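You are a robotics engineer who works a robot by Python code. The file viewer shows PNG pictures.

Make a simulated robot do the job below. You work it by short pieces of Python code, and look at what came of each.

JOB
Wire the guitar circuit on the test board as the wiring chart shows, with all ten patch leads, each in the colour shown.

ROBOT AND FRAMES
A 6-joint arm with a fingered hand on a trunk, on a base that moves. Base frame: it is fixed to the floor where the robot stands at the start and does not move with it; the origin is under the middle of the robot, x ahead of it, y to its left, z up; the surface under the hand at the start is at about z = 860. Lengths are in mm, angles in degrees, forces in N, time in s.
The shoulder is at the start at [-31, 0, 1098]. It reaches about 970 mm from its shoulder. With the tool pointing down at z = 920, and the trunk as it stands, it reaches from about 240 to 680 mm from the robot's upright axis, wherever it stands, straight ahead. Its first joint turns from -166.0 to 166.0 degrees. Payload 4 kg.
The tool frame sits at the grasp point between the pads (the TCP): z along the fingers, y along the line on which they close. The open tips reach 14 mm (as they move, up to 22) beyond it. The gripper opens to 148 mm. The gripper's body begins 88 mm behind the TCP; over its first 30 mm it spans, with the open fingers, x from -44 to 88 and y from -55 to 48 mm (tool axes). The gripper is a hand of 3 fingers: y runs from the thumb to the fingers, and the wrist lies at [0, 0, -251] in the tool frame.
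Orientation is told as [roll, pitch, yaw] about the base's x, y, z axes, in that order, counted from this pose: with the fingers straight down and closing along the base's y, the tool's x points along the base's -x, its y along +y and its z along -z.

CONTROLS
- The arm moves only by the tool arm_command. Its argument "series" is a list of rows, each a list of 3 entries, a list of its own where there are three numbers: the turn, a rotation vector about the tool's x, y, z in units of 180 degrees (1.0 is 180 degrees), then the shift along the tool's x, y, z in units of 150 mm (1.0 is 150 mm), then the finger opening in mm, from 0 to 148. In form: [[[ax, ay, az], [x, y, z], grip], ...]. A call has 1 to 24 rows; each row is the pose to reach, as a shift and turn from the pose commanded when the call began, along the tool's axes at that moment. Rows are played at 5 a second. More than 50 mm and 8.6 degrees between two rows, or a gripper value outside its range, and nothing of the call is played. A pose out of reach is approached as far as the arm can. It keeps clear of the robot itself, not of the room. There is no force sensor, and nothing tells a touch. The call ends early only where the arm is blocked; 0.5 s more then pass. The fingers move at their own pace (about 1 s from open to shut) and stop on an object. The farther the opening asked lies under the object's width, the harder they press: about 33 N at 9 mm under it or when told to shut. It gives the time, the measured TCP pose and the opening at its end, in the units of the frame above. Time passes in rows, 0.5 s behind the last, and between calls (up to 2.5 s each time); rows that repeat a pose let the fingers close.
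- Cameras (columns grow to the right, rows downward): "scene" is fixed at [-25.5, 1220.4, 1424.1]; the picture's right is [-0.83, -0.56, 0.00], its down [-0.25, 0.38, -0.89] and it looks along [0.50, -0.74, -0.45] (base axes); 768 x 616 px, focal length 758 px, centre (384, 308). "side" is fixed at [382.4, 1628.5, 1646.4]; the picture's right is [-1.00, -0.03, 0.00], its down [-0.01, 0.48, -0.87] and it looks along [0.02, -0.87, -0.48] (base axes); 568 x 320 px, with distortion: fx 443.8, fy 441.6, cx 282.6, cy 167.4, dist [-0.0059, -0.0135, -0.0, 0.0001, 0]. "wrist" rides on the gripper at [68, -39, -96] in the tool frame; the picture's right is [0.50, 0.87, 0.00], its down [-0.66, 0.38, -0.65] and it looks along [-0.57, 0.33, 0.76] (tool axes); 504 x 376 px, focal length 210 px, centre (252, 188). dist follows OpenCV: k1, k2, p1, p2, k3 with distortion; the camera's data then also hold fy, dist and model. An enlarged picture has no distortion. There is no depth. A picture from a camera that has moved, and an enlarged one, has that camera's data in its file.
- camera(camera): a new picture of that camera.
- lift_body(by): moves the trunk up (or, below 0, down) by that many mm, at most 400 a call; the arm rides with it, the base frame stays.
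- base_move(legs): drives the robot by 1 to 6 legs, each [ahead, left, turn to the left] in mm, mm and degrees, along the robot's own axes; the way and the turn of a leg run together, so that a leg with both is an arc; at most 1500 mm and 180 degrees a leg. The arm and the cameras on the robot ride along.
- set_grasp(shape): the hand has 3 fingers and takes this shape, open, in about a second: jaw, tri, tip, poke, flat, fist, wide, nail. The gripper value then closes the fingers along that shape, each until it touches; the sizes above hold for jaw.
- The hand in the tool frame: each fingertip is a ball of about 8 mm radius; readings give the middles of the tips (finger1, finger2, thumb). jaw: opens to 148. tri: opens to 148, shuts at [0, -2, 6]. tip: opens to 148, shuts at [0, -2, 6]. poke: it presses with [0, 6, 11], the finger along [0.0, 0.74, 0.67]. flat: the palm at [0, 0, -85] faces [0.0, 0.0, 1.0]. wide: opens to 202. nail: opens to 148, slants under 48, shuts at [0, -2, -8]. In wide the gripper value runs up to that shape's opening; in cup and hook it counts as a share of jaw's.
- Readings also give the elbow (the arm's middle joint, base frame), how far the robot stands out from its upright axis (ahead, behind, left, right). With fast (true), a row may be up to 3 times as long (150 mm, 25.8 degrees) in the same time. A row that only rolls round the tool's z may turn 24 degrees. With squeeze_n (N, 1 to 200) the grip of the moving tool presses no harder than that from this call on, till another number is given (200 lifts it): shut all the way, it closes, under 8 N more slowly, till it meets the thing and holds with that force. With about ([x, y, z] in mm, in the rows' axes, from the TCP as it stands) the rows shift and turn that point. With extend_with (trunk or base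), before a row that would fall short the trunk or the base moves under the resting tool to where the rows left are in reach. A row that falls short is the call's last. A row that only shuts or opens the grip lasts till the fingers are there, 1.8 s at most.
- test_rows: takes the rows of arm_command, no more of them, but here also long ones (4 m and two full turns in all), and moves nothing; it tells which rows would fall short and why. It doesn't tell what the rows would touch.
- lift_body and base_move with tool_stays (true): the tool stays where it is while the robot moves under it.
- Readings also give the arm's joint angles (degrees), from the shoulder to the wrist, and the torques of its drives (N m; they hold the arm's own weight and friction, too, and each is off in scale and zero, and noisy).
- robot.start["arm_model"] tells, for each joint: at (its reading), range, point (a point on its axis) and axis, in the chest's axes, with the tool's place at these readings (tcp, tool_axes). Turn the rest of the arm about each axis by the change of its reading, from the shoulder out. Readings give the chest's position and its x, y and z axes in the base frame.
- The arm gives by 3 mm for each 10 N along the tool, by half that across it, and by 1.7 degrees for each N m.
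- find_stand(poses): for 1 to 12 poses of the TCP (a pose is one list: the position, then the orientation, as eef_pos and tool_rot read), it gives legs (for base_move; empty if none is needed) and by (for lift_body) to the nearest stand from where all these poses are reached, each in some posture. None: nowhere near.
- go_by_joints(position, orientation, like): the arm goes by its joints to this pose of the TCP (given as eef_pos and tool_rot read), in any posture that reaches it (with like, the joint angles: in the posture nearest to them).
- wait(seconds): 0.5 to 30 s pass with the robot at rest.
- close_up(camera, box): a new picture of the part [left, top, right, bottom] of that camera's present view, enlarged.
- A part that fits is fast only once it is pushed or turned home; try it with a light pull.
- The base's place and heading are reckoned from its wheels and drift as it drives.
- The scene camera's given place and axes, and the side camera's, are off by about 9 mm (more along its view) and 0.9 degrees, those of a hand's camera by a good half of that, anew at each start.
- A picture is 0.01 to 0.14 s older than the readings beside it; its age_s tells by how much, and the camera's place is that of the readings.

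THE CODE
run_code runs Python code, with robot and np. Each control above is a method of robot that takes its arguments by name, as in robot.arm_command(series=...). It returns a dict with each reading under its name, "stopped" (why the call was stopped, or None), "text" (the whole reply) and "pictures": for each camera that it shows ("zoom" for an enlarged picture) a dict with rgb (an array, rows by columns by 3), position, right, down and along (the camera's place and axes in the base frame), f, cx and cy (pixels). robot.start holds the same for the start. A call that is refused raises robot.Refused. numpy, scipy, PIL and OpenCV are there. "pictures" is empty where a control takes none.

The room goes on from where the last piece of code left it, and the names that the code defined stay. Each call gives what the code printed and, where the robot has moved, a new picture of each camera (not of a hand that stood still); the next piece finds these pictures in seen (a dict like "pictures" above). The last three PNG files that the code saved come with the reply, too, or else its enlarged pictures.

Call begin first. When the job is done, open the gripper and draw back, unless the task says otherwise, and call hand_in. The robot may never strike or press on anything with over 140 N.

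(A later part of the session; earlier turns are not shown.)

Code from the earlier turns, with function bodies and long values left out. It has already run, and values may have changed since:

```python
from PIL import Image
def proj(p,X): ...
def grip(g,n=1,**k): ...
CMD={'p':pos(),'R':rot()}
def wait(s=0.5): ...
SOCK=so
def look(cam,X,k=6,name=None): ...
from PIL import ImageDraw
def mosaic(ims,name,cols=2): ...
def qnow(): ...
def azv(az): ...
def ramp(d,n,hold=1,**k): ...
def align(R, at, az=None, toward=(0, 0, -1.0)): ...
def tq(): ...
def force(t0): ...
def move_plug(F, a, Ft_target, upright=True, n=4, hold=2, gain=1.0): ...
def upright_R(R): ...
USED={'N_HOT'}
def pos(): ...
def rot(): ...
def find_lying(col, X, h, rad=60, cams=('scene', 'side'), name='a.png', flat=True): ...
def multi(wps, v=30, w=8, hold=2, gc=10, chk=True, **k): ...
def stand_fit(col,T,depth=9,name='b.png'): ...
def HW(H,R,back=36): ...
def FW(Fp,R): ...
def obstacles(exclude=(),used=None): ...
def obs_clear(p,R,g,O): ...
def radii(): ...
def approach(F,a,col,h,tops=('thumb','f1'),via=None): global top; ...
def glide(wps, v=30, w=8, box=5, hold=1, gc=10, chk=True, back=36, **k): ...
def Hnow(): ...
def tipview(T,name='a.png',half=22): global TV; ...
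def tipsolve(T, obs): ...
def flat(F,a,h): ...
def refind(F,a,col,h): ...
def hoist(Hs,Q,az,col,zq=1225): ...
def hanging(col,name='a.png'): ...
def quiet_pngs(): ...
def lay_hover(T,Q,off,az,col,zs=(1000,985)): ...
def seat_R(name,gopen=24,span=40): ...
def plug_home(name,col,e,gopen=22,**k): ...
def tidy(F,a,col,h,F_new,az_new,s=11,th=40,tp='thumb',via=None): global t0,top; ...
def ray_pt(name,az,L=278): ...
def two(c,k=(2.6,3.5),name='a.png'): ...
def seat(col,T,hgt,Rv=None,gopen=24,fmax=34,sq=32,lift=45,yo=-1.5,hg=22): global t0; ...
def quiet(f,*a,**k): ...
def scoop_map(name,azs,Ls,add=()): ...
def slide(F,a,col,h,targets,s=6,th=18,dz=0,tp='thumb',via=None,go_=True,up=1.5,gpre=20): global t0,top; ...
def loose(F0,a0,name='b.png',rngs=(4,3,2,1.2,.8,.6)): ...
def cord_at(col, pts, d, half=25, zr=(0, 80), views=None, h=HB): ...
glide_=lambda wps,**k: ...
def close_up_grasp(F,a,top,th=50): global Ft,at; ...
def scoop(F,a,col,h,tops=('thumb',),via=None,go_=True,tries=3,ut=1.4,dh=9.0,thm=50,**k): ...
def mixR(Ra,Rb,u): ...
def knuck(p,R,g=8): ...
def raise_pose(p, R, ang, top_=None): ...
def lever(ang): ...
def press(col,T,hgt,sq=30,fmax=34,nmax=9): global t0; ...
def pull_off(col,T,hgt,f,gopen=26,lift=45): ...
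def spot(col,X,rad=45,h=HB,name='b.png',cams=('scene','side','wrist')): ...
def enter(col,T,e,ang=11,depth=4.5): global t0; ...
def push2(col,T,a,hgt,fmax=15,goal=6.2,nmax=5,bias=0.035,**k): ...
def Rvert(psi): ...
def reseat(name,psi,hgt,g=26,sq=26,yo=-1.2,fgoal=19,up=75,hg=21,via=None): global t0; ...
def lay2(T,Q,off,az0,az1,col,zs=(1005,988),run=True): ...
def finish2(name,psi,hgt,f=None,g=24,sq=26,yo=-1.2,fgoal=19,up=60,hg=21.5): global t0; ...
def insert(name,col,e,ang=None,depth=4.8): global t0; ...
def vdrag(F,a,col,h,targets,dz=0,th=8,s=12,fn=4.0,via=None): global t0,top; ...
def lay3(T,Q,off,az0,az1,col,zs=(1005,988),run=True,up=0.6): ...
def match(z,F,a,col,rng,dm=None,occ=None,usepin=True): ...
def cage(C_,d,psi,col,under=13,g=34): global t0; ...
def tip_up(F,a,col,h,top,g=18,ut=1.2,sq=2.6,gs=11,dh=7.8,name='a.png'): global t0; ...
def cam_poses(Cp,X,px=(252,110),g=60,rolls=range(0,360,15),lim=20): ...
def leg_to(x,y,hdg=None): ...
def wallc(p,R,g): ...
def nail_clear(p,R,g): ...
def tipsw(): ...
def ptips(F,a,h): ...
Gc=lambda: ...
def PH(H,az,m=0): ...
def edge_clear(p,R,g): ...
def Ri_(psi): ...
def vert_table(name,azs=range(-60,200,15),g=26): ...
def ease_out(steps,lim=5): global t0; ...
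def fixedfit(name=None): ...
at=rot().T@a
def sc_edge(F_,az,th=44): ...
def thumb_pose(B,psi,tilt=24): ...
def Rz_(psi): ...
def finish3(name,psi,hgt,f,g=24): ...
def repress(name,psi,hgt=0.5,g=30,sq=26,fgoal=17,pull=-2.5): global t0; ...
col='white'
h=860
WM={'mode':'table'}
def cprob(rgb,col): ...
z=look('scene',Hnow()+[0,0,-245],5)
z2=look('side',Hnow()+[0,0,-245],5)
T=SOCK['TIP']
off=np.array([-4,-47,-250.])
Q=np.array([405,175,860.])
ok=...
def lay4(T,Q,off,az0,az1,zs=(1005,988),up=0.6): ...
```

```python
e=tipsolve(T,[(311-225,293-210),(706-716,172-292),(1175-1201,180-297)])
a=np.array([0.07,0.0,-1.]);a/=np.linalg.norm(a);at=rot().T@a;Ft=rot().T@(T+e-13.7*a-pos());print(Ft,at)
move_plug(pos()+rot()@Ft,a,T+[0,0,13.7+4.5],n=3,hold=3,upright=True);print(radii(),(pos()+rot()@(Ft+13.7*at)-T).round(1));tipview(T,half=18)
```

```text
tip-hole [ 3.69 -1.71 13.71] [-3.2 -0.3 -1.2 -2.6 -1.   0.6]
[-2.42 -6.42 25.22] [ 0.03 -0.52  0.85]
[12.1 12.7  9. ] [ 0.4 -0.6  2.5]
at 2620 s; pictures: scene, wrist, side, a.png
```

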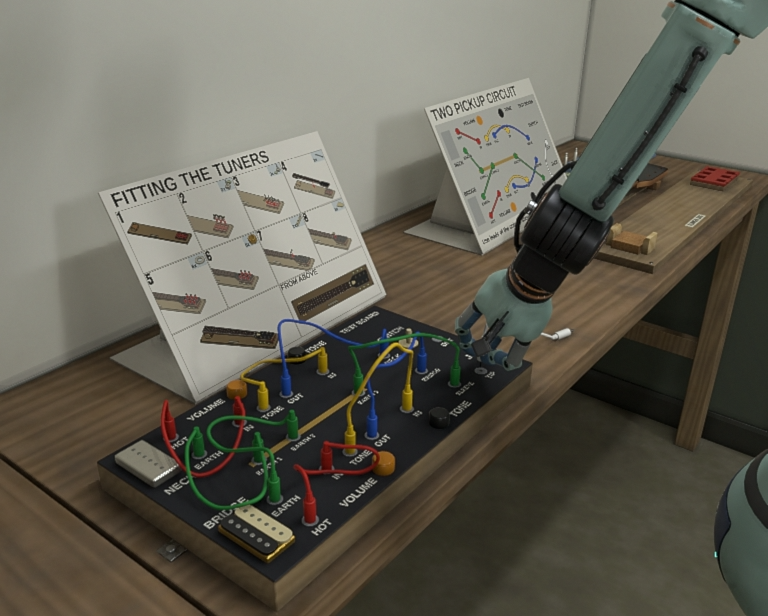

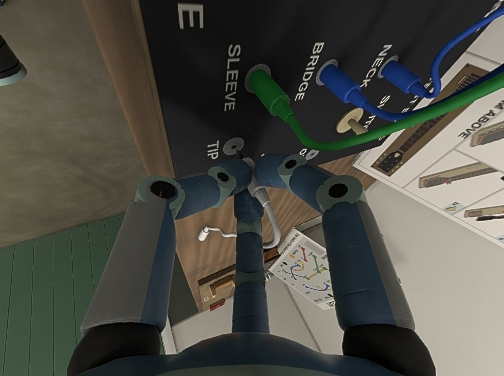

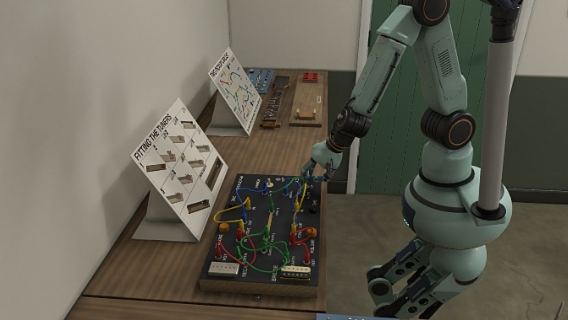

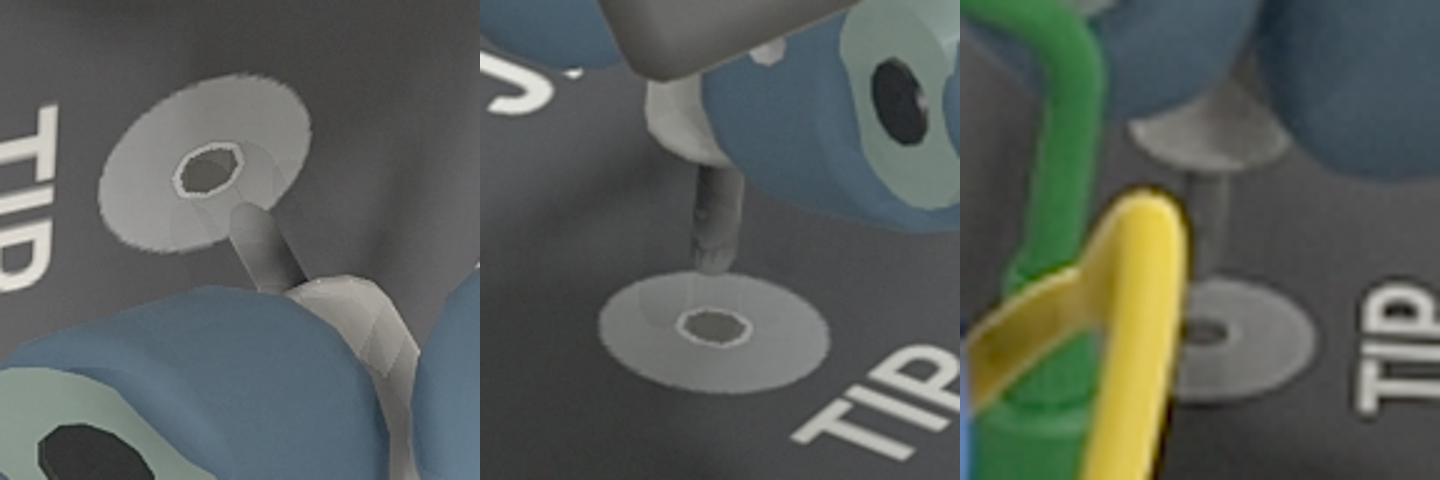

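```python
e=tipsolve(T,[(254-209,226-170),(714-714,253-327),(1205-1202,None)])
ramp((np.array([0,0,1.8])-e)*[.7,.7,1],1,hold=3);print(radii());tipview(T,half=16)
```

```text
tip-hole [0.09 1.18 5.3 ] [-4.1 -0.9 -1.6 -2.8 -1.3]
[12.1 12.7  9. ]
at 2621 s; pictures: scene, wrist, side, a.png
```

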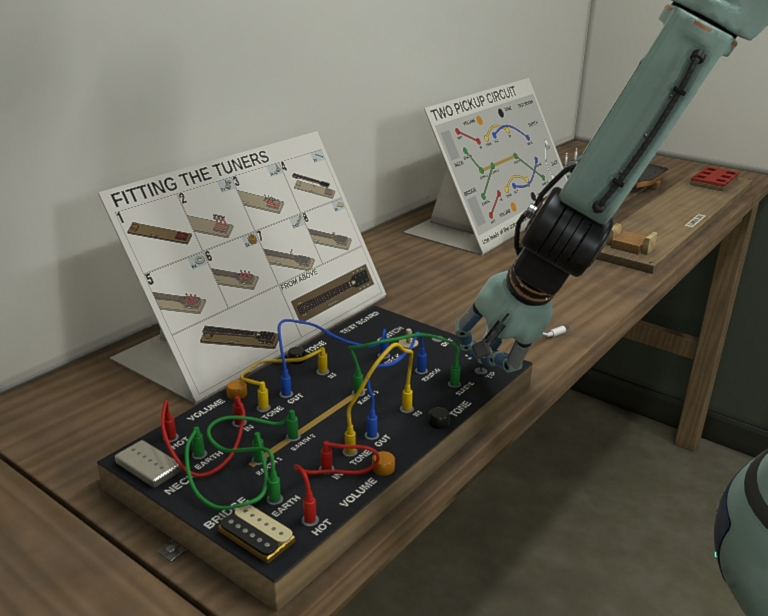

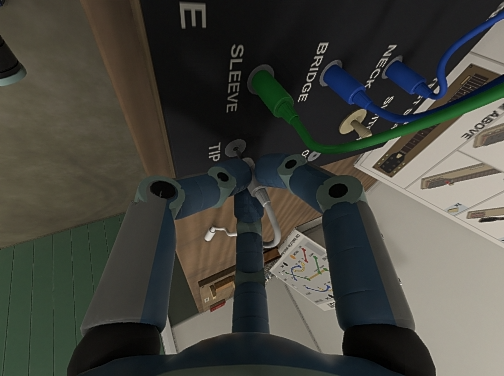

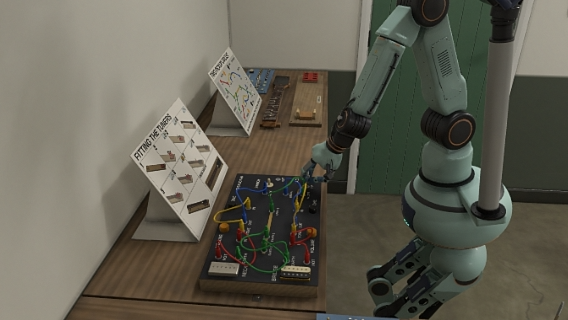

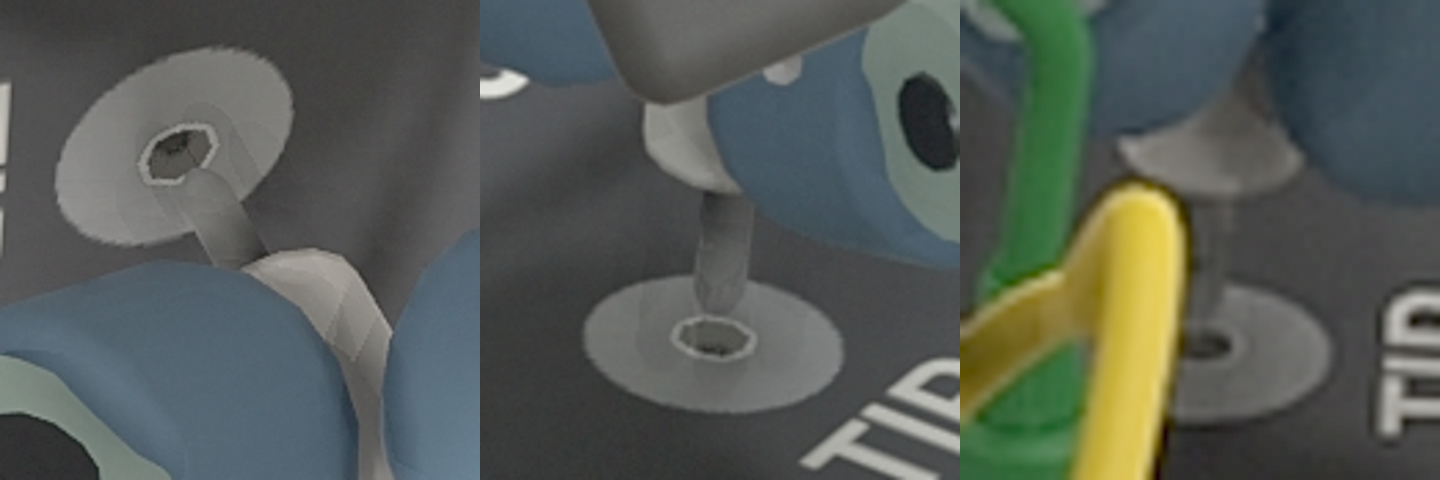

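```python
e=tipsolve(T,[(212-178,195-154),(719-713,293-338),(1203-1203,None)])
Ft=rot().T@(T+e+[0,0,13.7]-pos())
t0=tq();ramp([-e[0]*.5,-e[1]*.5+.3,-e[2]-4.8],2,hold=1);f=force(t0);print(f.round(1),radii(),(pos()+rot()@Ft-T).round(1))
Fs,a2,info=stand_fit(col,T,3.5,name='b.png');tipview(T,half=22)
```

```text
tip-hole [ 0.23 -0.17  1.74] [-8.1 -1.2 -3.9 -5.2 -2. ]
[1.3 0.2 2. ] [12.1 12.7  9. ] [ 0.3  1.2 11. ]
  standing: front height 10.20 a [ 0.  0. -1.] [[0, 0, 0, 0], [0, 0, 0, 0]] 0.0
at 2622 s; pictures: scene, wrist, side, b.png, a.png
```

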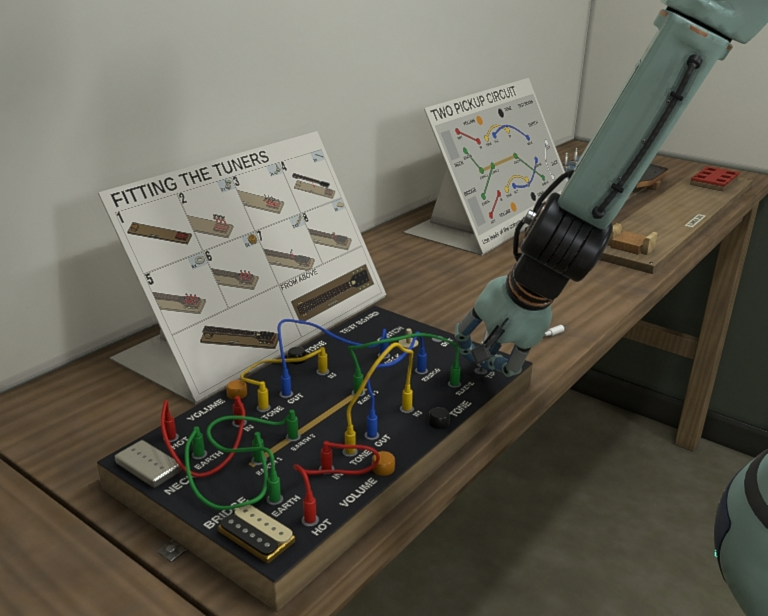

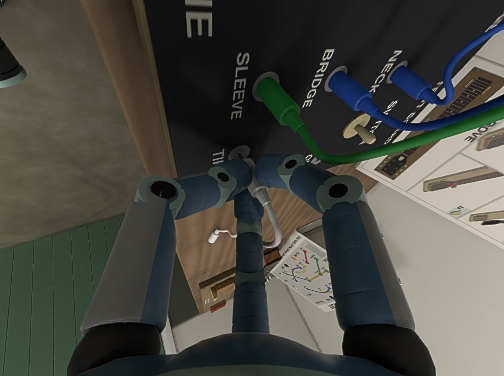

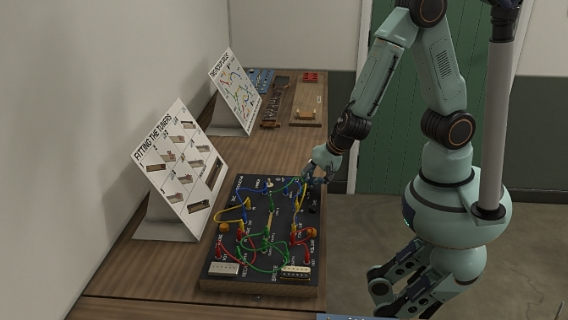

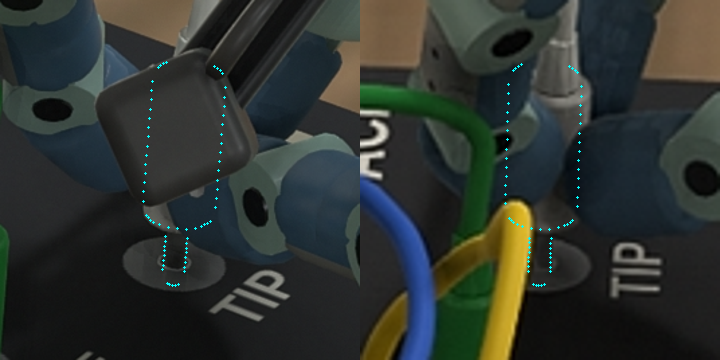

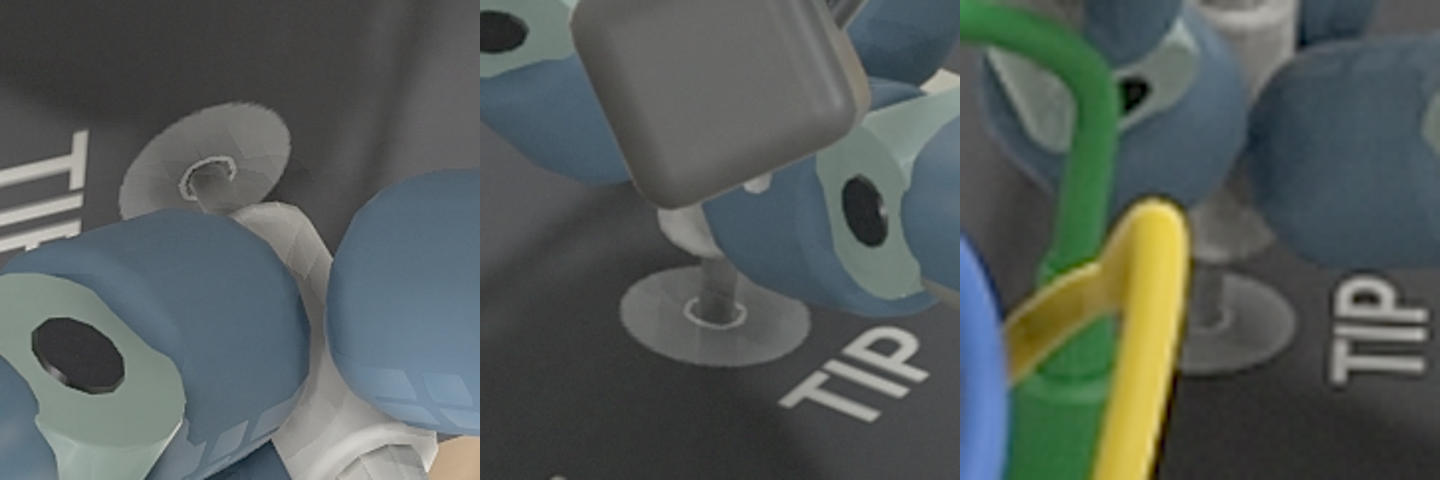

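```python
def sview(T,hgt,name='b.png',half=32):
    ims=[]
    for c in('scene','side'):
        z=look(c,T+[0,0,22],6);u=proj(z,T+[0,0,22]);r=int(half*z['f']/((T-z['position'])@z['along']));b=(int(u[0]-r),int(u[1]-r));k=600/(2*r)
        im=Image.fromarray(z['rgb']).crop((b[0],b[1],b[0]+2*r,b[1]+2*r)).resize((600,600),Image.BICUBIC);im=Image.fromarray((255*(np.array(im)/255.)**0.65).astype(np.uint8));d=ImageDraw.Draw(im)
        for zz,rr in((hgt,6),(hgt+26,6),(hgt+36,2.4)):
            for t in np.arange(0,360,20):
                q=(proj(z,T+rr*azv(t)+[0,0,zz])-b)*k;d.ellipse([q[0]-1,q[1]-1,q[0]+1,q[1]+1],fill=(255,0,0))
        ims.append(im)
    mosaic(ims,name,2)
from PIL import ImageDraw
lever(9);print(force(t0).round(1),radii());ramp(azv(-35)*1.0+[0,0,-3.0],2,hold=1);print(force(t0).round(1),radii());sview(T,7.5)
```

```text
[ 1.6 -1.2  1.3] [11.2 12.7  8.3]
[ 1.  -1.5  3.5] [11.2 12.7  8.3]
at 2624 s; pictures: scene, wrist, side, b.png
```

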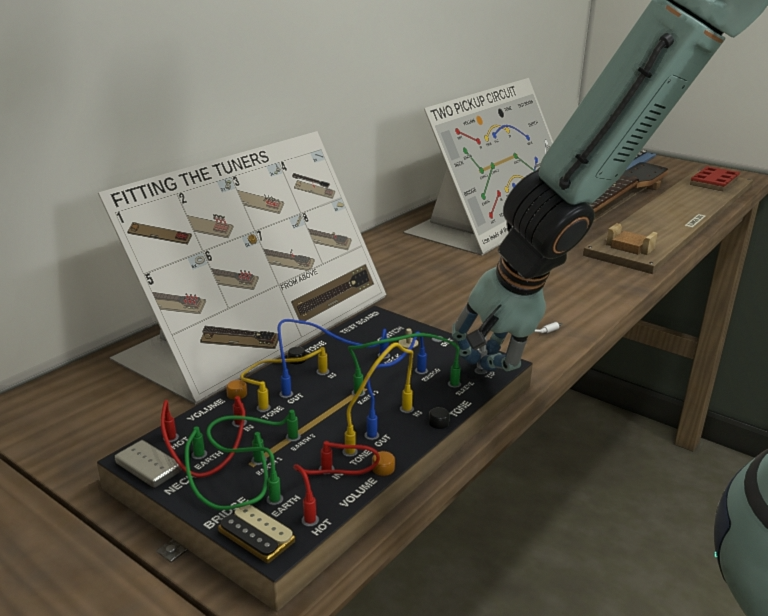

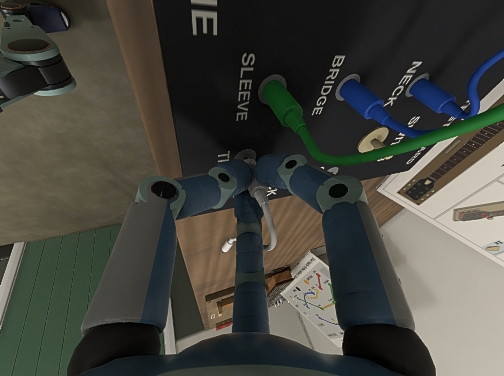

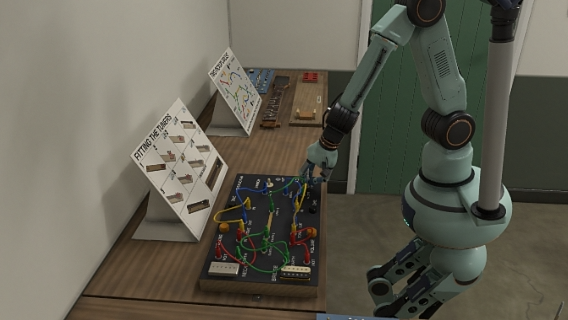

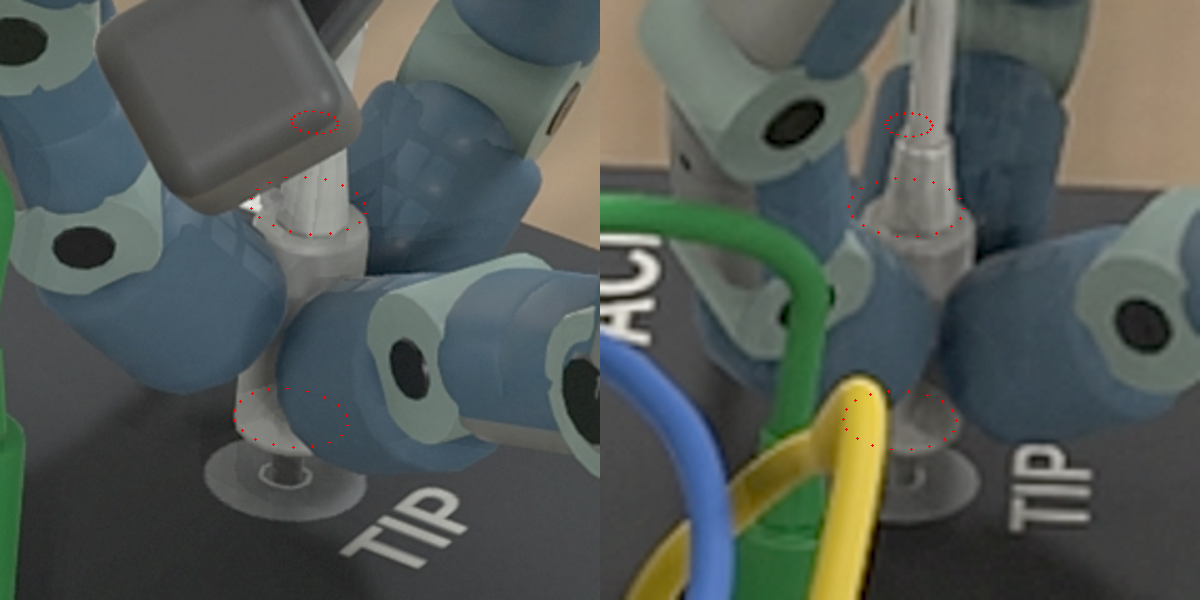

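```python
for i in range(2):
    ramp([0.6,0,-3.0],2,hold=1);f=force(t0);print(f.round(1),radii())
    if f[2]>10: break
sview(T,4.5)
```

```text
[ 2.  -1.8  5.9] [11.2 12.7  8.3]
[ 1.8 -2.1  9. ] [11.2 11.5  8.3]
at 2625 s; pictures: scene, wrist, side, b.png
```

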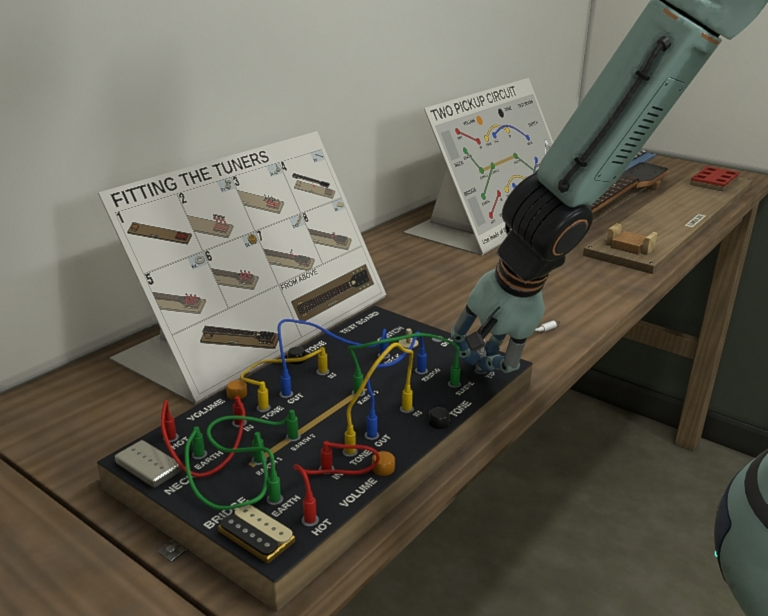

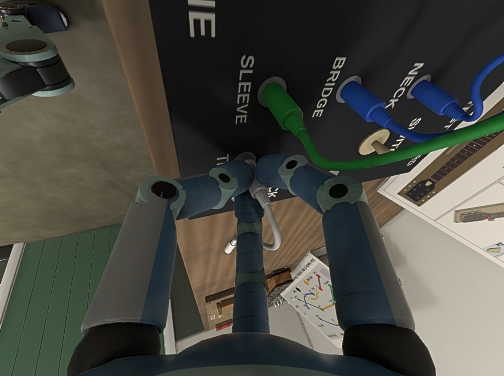

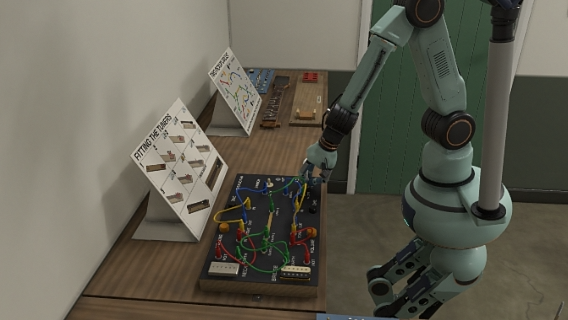

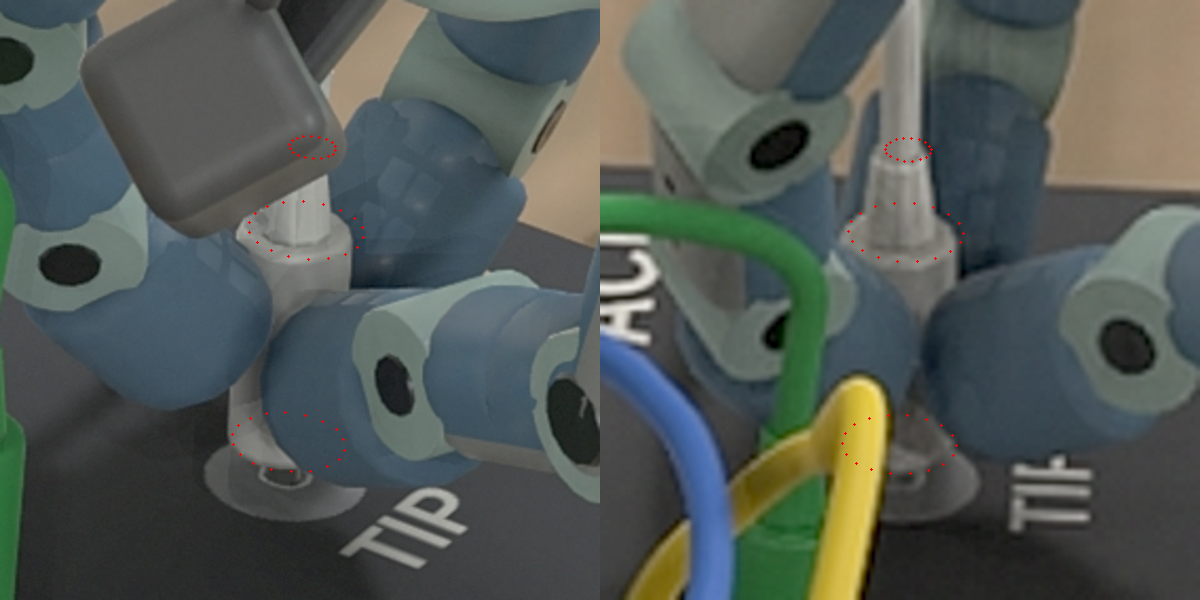

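```python
def regrip_up(name,psi,hgt,f,g=24):
    T_=SOCK[name];R=Rvert(psi);pv=T_+[0,0,hgt+27.5]-1.2*R[:,1]
    c=obs_clear(pv-[0,0,hgt],R,g,obstacles([name]));print(name,{k:round(v) for k,v in c.items() if v<15});assert min(c.values())>3
    ramp([0,0,f[2]*.25],1,hold=0);grip(g-2,2);ramp([0,0,6],1,hold=0)
    multi([(pv+(CMD['p']-pos())*[1,1,0],R)],w=7,v=12,gc=g,g=g,verbose=False)
regrip_up('TIP',-42,5.0,f)
Fs,a2,info=stand_fit(col,T,8.7,name='a.png');sview(T,5)
```

```text
TIP {}
  standing: front height 4.71 a [-0.02 -0.02 -1.  ] [[13, 12, 0, 0], [3, 12, 0, 0]] 0.14
at 2630 s; pictures: scene, wrist, side, a.png, b.png
```

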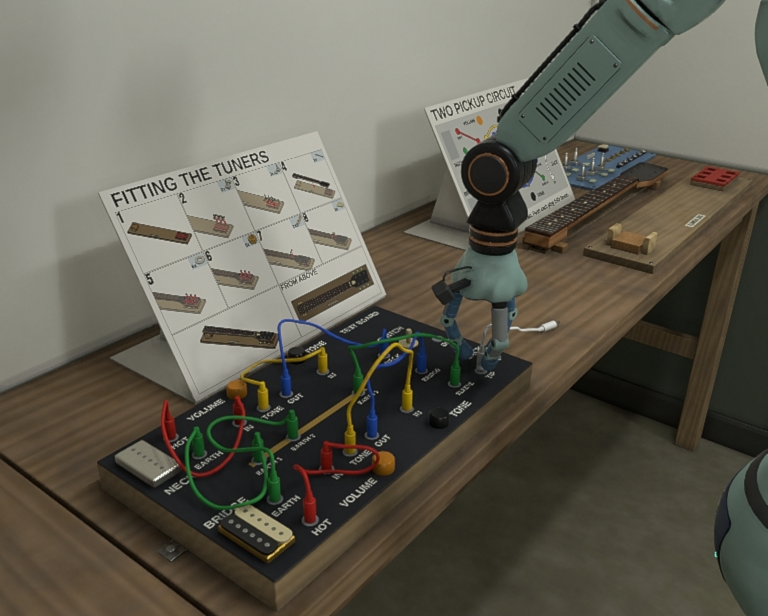

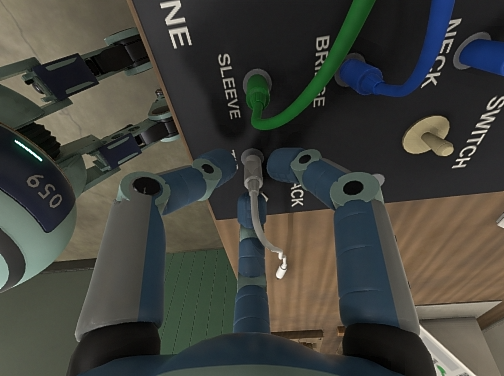

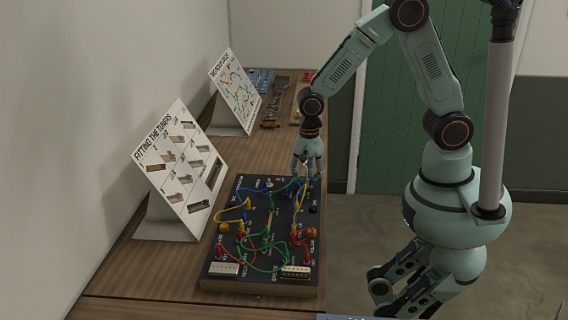

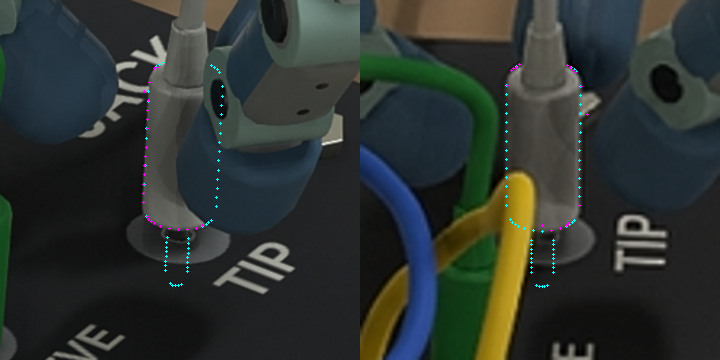

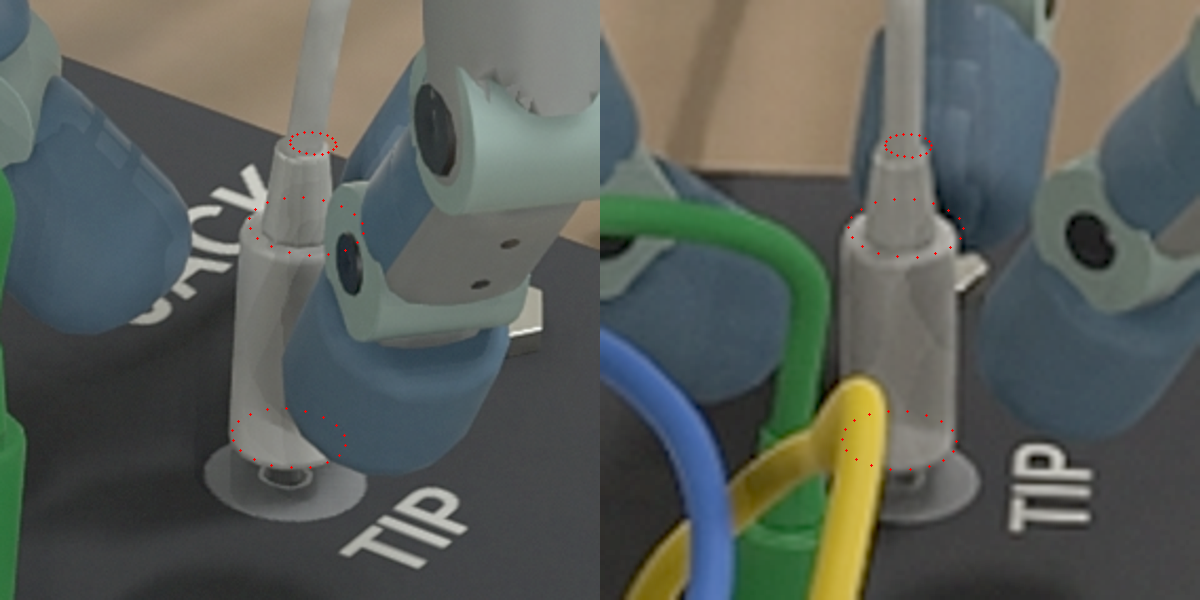

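```python
repress('TIP',-42,4.8,g=26);USED.add('TIP');Fs,a2,info=stand_fit(col,T,13.7,name='a.png');sview(T,0)
```

```text
grip [ 0.2 -0.3 -9.3] [11.9 11.7  7.7]
  standing: front height 5.31 a [-0.05  0.01 -1.  ] [[2, 14, 0, 0], [2, 6, 0, 0]] 0.15
   force [-1.4  0.5 11.5] slip 2.6 [11.9 11.7  7.7]
  standing: front height 4.70 a [-0.03 -0.   -1.  ] [[2, 14, 0, 0], [1, 7, 0, 0]] 0.15
   force [-1.5  0.5 14.9] slip 2.5 [11.9 11.7  7.7]
  standing: front height 3.07 a [-0.03 -0.01 -1.  ] [[2, 15, 0, 0], [1, 6, 0, 0]] 0.1
   force [-2.3  0.3 14.1] slip 2.9 [11.9 11.7  7.7]
  standing: front height 1.08 a [-0.04 -0.01 -1.  ] [[1, 10, 0, 0], [0, 3, 0, 0]] 0.1
   force [-1.9  0.2 13.4] slip 1.9 [11.9 11.7  7.7]
  standing: front height 1.04 a [-0.01 -0.01 -1.  ] [[0, 7, 0, 0], [0, 1, 0, 0]] 0.06
   force [-2.4  0.2 17.5] slip 2.2 [11.9 11.7  7.7]
  standing: front height 0.66 a [-0.06 -0.   -1.  ] [[0, 8, 0, 0], [0, 4, 0, 0]] 0.13
   force [-2.2 -0.2 22.5] slip 3.0 [11.9 11.7  7.7]
  standing: front height 0.62 a [-0.06  0.   -1.  ] [[0, 8, 0, 0], [0, 0, 0, 0]] 0.14
   force [-2.  -0.  28.4] slip 3.3 [11.9 11.7  7.7]
   pull 6.3   pull 1.9   pull 3.7   pull -4.6
  standing: front height 0.25 a [-0.03  0.   -1.  ] [[11, 0, 0, 0], [8, 8, 0, 0]] 0.09
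at 2643 s; pictures: scene, wrist, side, a.png, b.png
```

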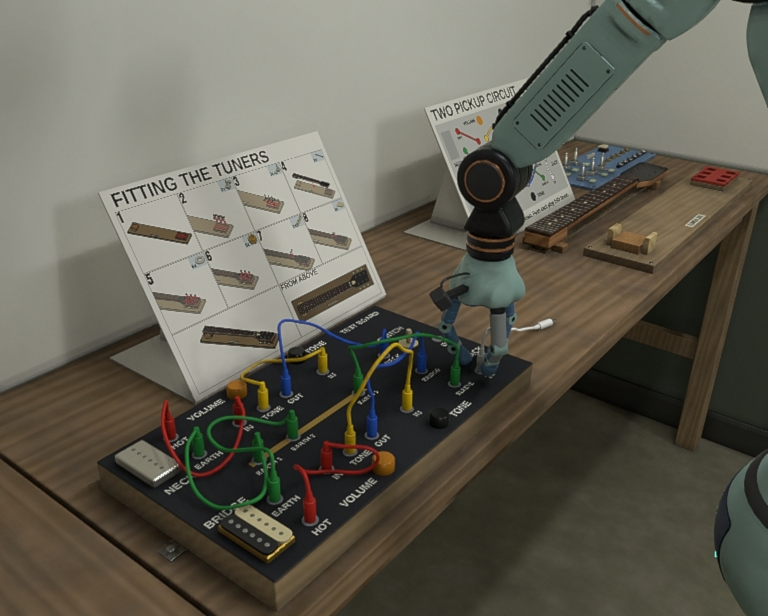

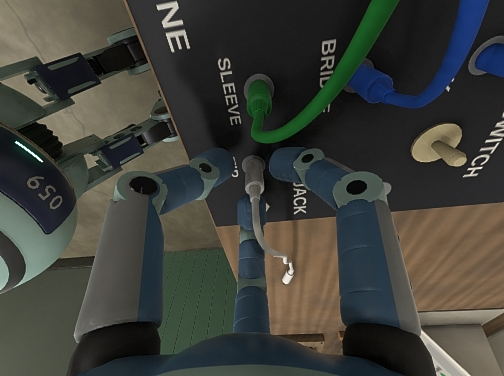

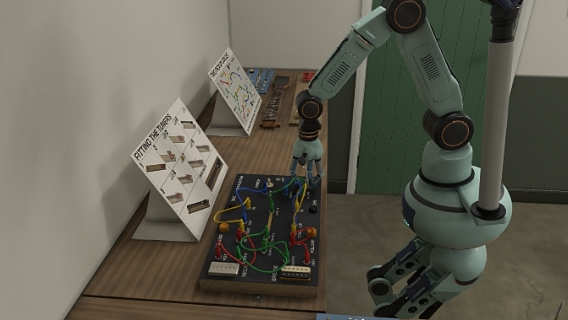

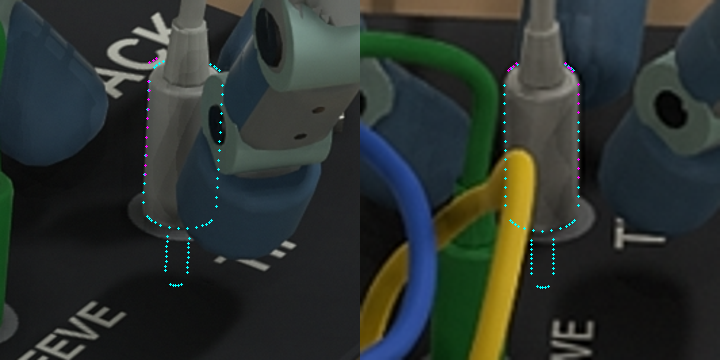

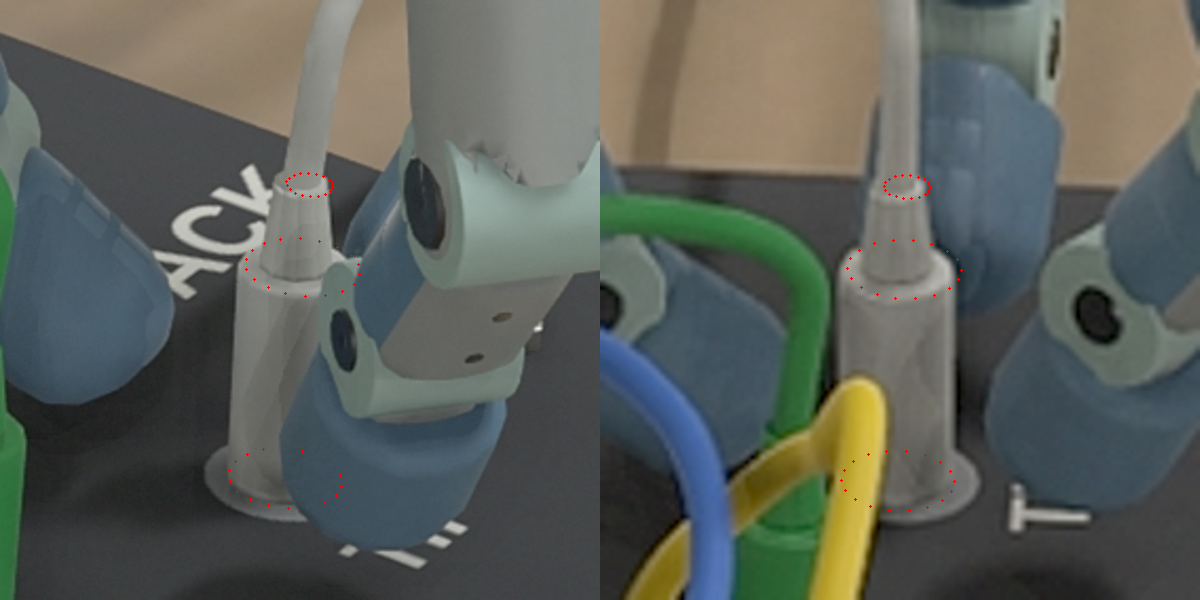

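```python
ok=ease_out([[0,0,18],[-5,2,18],[-6,2,22],[-3,0,25],[0,0,30]],lim=4);print(ok)
if ok:
    WM['mode']='table'
    F,a=find_lying(col,(325,200),866,60,('scene','side'),'b.png');F,a=flat(F,a,h);two([350,320,900],(2.6,3.4),'a.png')
    WM['mode']='board';stand_fit(col,T,13.7,name='c.png');WM['mode']='table'
```

```text
[337. 433. 942.] [0.  0.1 1.1] [21.3 21.2 20.3]
[332. 435. 960.] [-0.4 -0.2 -0.4] [21.3 21.2 20.3]
[325. 437. 982.] [-0.4 -0.2  0.8] [21.3 21.2 20.3]
[ 322.  439. 1007.] [-0.3  0.3 -0.2] [21.3 21.2 20.3]
[ 323.  439. 1037.] [-0.3 -0.2  0.2] [21.3 21.2 20.3]
True
fit F [337.09 183.6  866.26] a [-0.36 -0.93 -0.  ] [[28, 20, 0, 0], [28, 21, 0, 0]] 0.13
az -111
  standing: front height -2.36 a [-0.03  0.   -1.  ] [[22, 8, 0, 0], [15, 4, 0, 0]] 0.14
at 2648 s; pictures: scene, wrist, side, b.png, a.png, c.png
```

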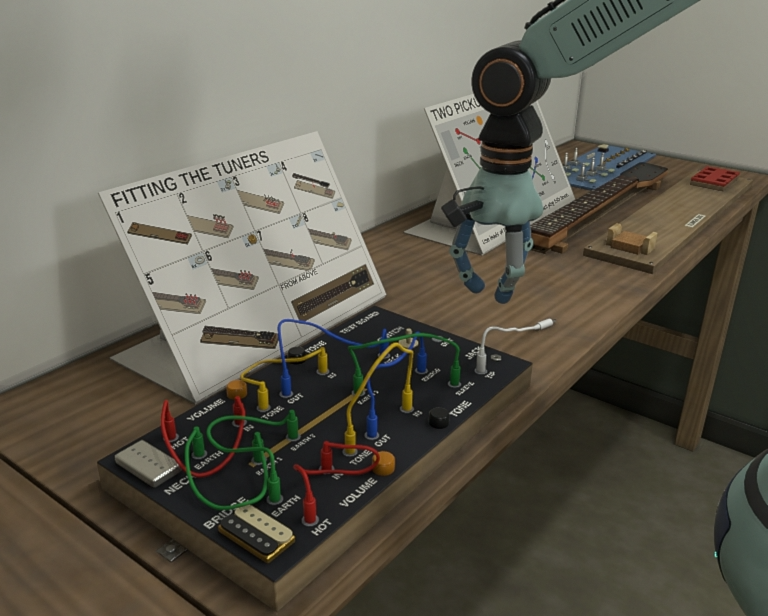

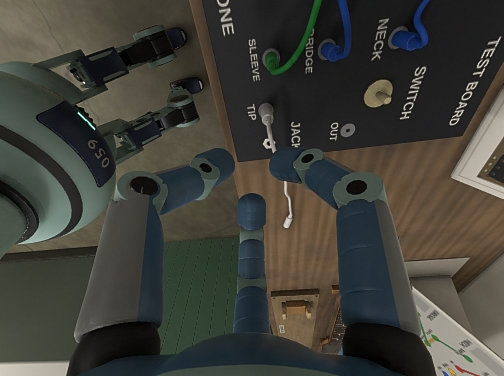

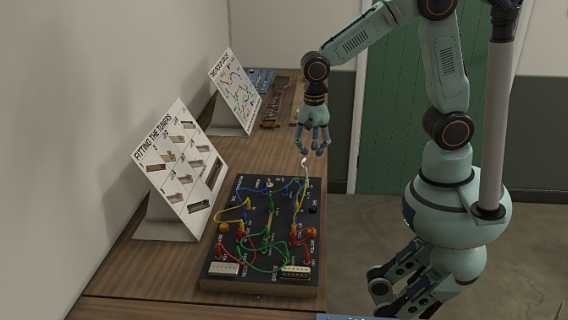

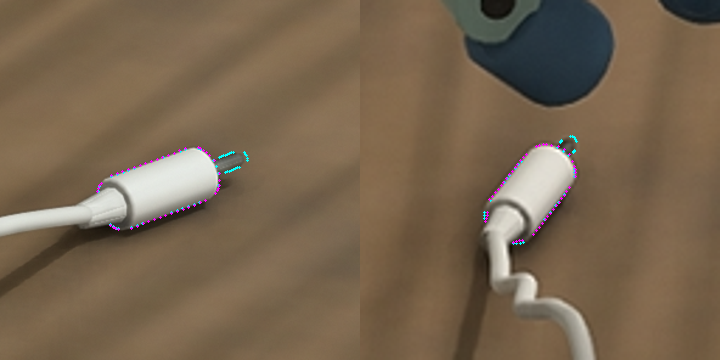

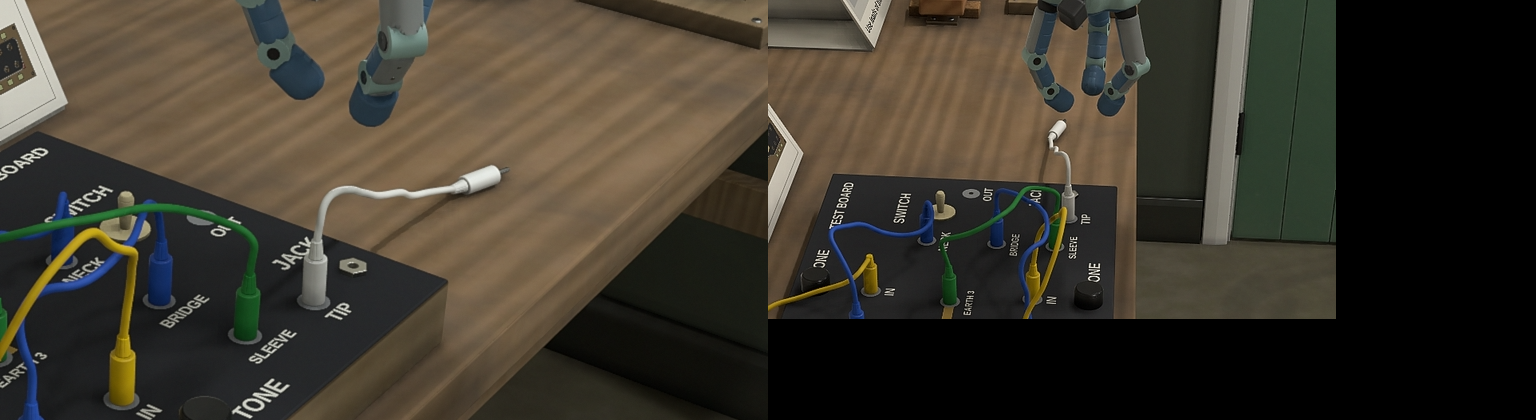

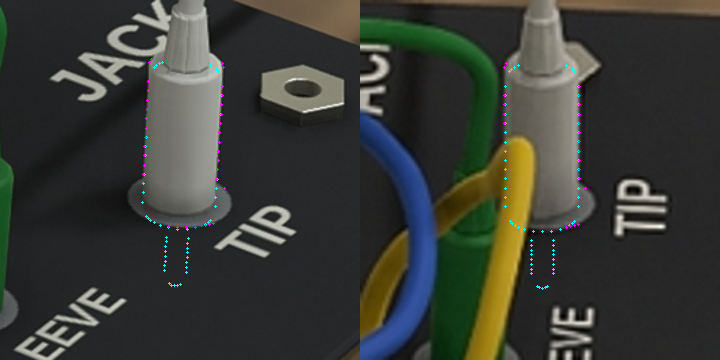

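```python
F,a=approach(F,a,col,h,('thumb',),[np.array([335,300,1060.]),np.array([345,200,1000.])]);print(F,a)
F,a,ok=scoop(F,a,col,h,thm=47,dh=9.3,ut=2.2,go_=False,tries=1);print(ok,Ft,at,radii())
```

```text
top thumb [ 17.  26. 112. -23.  37. -67.]
fit F [337.76 182.83 866.01] a [-0.36 -0.93 -0.  ] [[28, 16, 0, 0]] 0.08
[337.76 182.83 866.01] [-0.37 -0.93 -0.  ]
fit F [338.2  182.82 866.  ] a [-0.36 -0.93 -0.  ] [[13, 4, 0, 0]] 0.02
 pressed 4.7 [[-26.7, -17.7, 10.5], [-25.6, 18.2, 11.5], [2.9, -0.1, 19.6]]
F [338.  182.  866.9] slope 2.0 az -112.7 [[20, 8, 0, 0], [4, 4, 0, 0], [3, 3, 0, 0]] 0.2
  s [24.5 24.3 -3.5] dist [18.8 17.8 13.3] gaps [ 74.  83. 203.] angle to tool 70 r [17.5 16.7 16.4]
F [338.4 181.  864. ] slope 16.1 az -109.0 [[21, 10, 0, 0], [2, 8, 0, 0], [14, 5, 0, 0]] 0.17
  s [25.6 23.4 -0.3] dist [17.6 18.2 15.5] gaps [ 90.  93. 176.] angle to tool 56 r [17.5 16.7 16.4]
 tipped, force 5.1, tips at 10.3
 closed 5.3 [[-21.5, -14.9, 10.9], [-21.5, 16.2, 11.6], [6.1, 1.0, 19.8]]
F [339.3 181.5 864.8] slope 20.3 az -106.8 [[18, 7, 0, 0], [2, 7, 0, 0], [16, 8, 0, 0]] 0.21
  s [24.1 22.   0.3] dist [14.9 16.3 15.9] gaps [ 97.  95. 167.] angle to tool 52 r [14.4 14.7 16.8]
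try 0 ok
tilt 47
tilt1 [14.4 14.6 15.9] [ 1.  -0.6 -2.3]
g8 [13.  14.1 13.8]
tilt2 [13.  14.1 13.8] [ 1.4  0.1 -2. ] [13.8 13.9]
g5 [12.6 13.3 12.3]
lifted [11.8 12.4 10. ]
g2 [11.8 12.4 10. ]
F [344.3 173.  875.4] slope 24.7 az -104.9 [[6, 7, 0, 0], [8, 0, 0, 0], [8, 0, 0, 0]] 0.26
  s [32.2 30.5 26.3] dist [18.9  9.6 19.7] gaps [114.  69. 177.] angle to tool 19 r [11.8 12.4 10. ]
fit not used
True [ 0.   -3.04 24.64] [ 0.   -0.44  0.9 ] [11.8 12.4 10. ]
at 2662 s; pictures: scene, wrist, side, a.png, b.png, c.png
```

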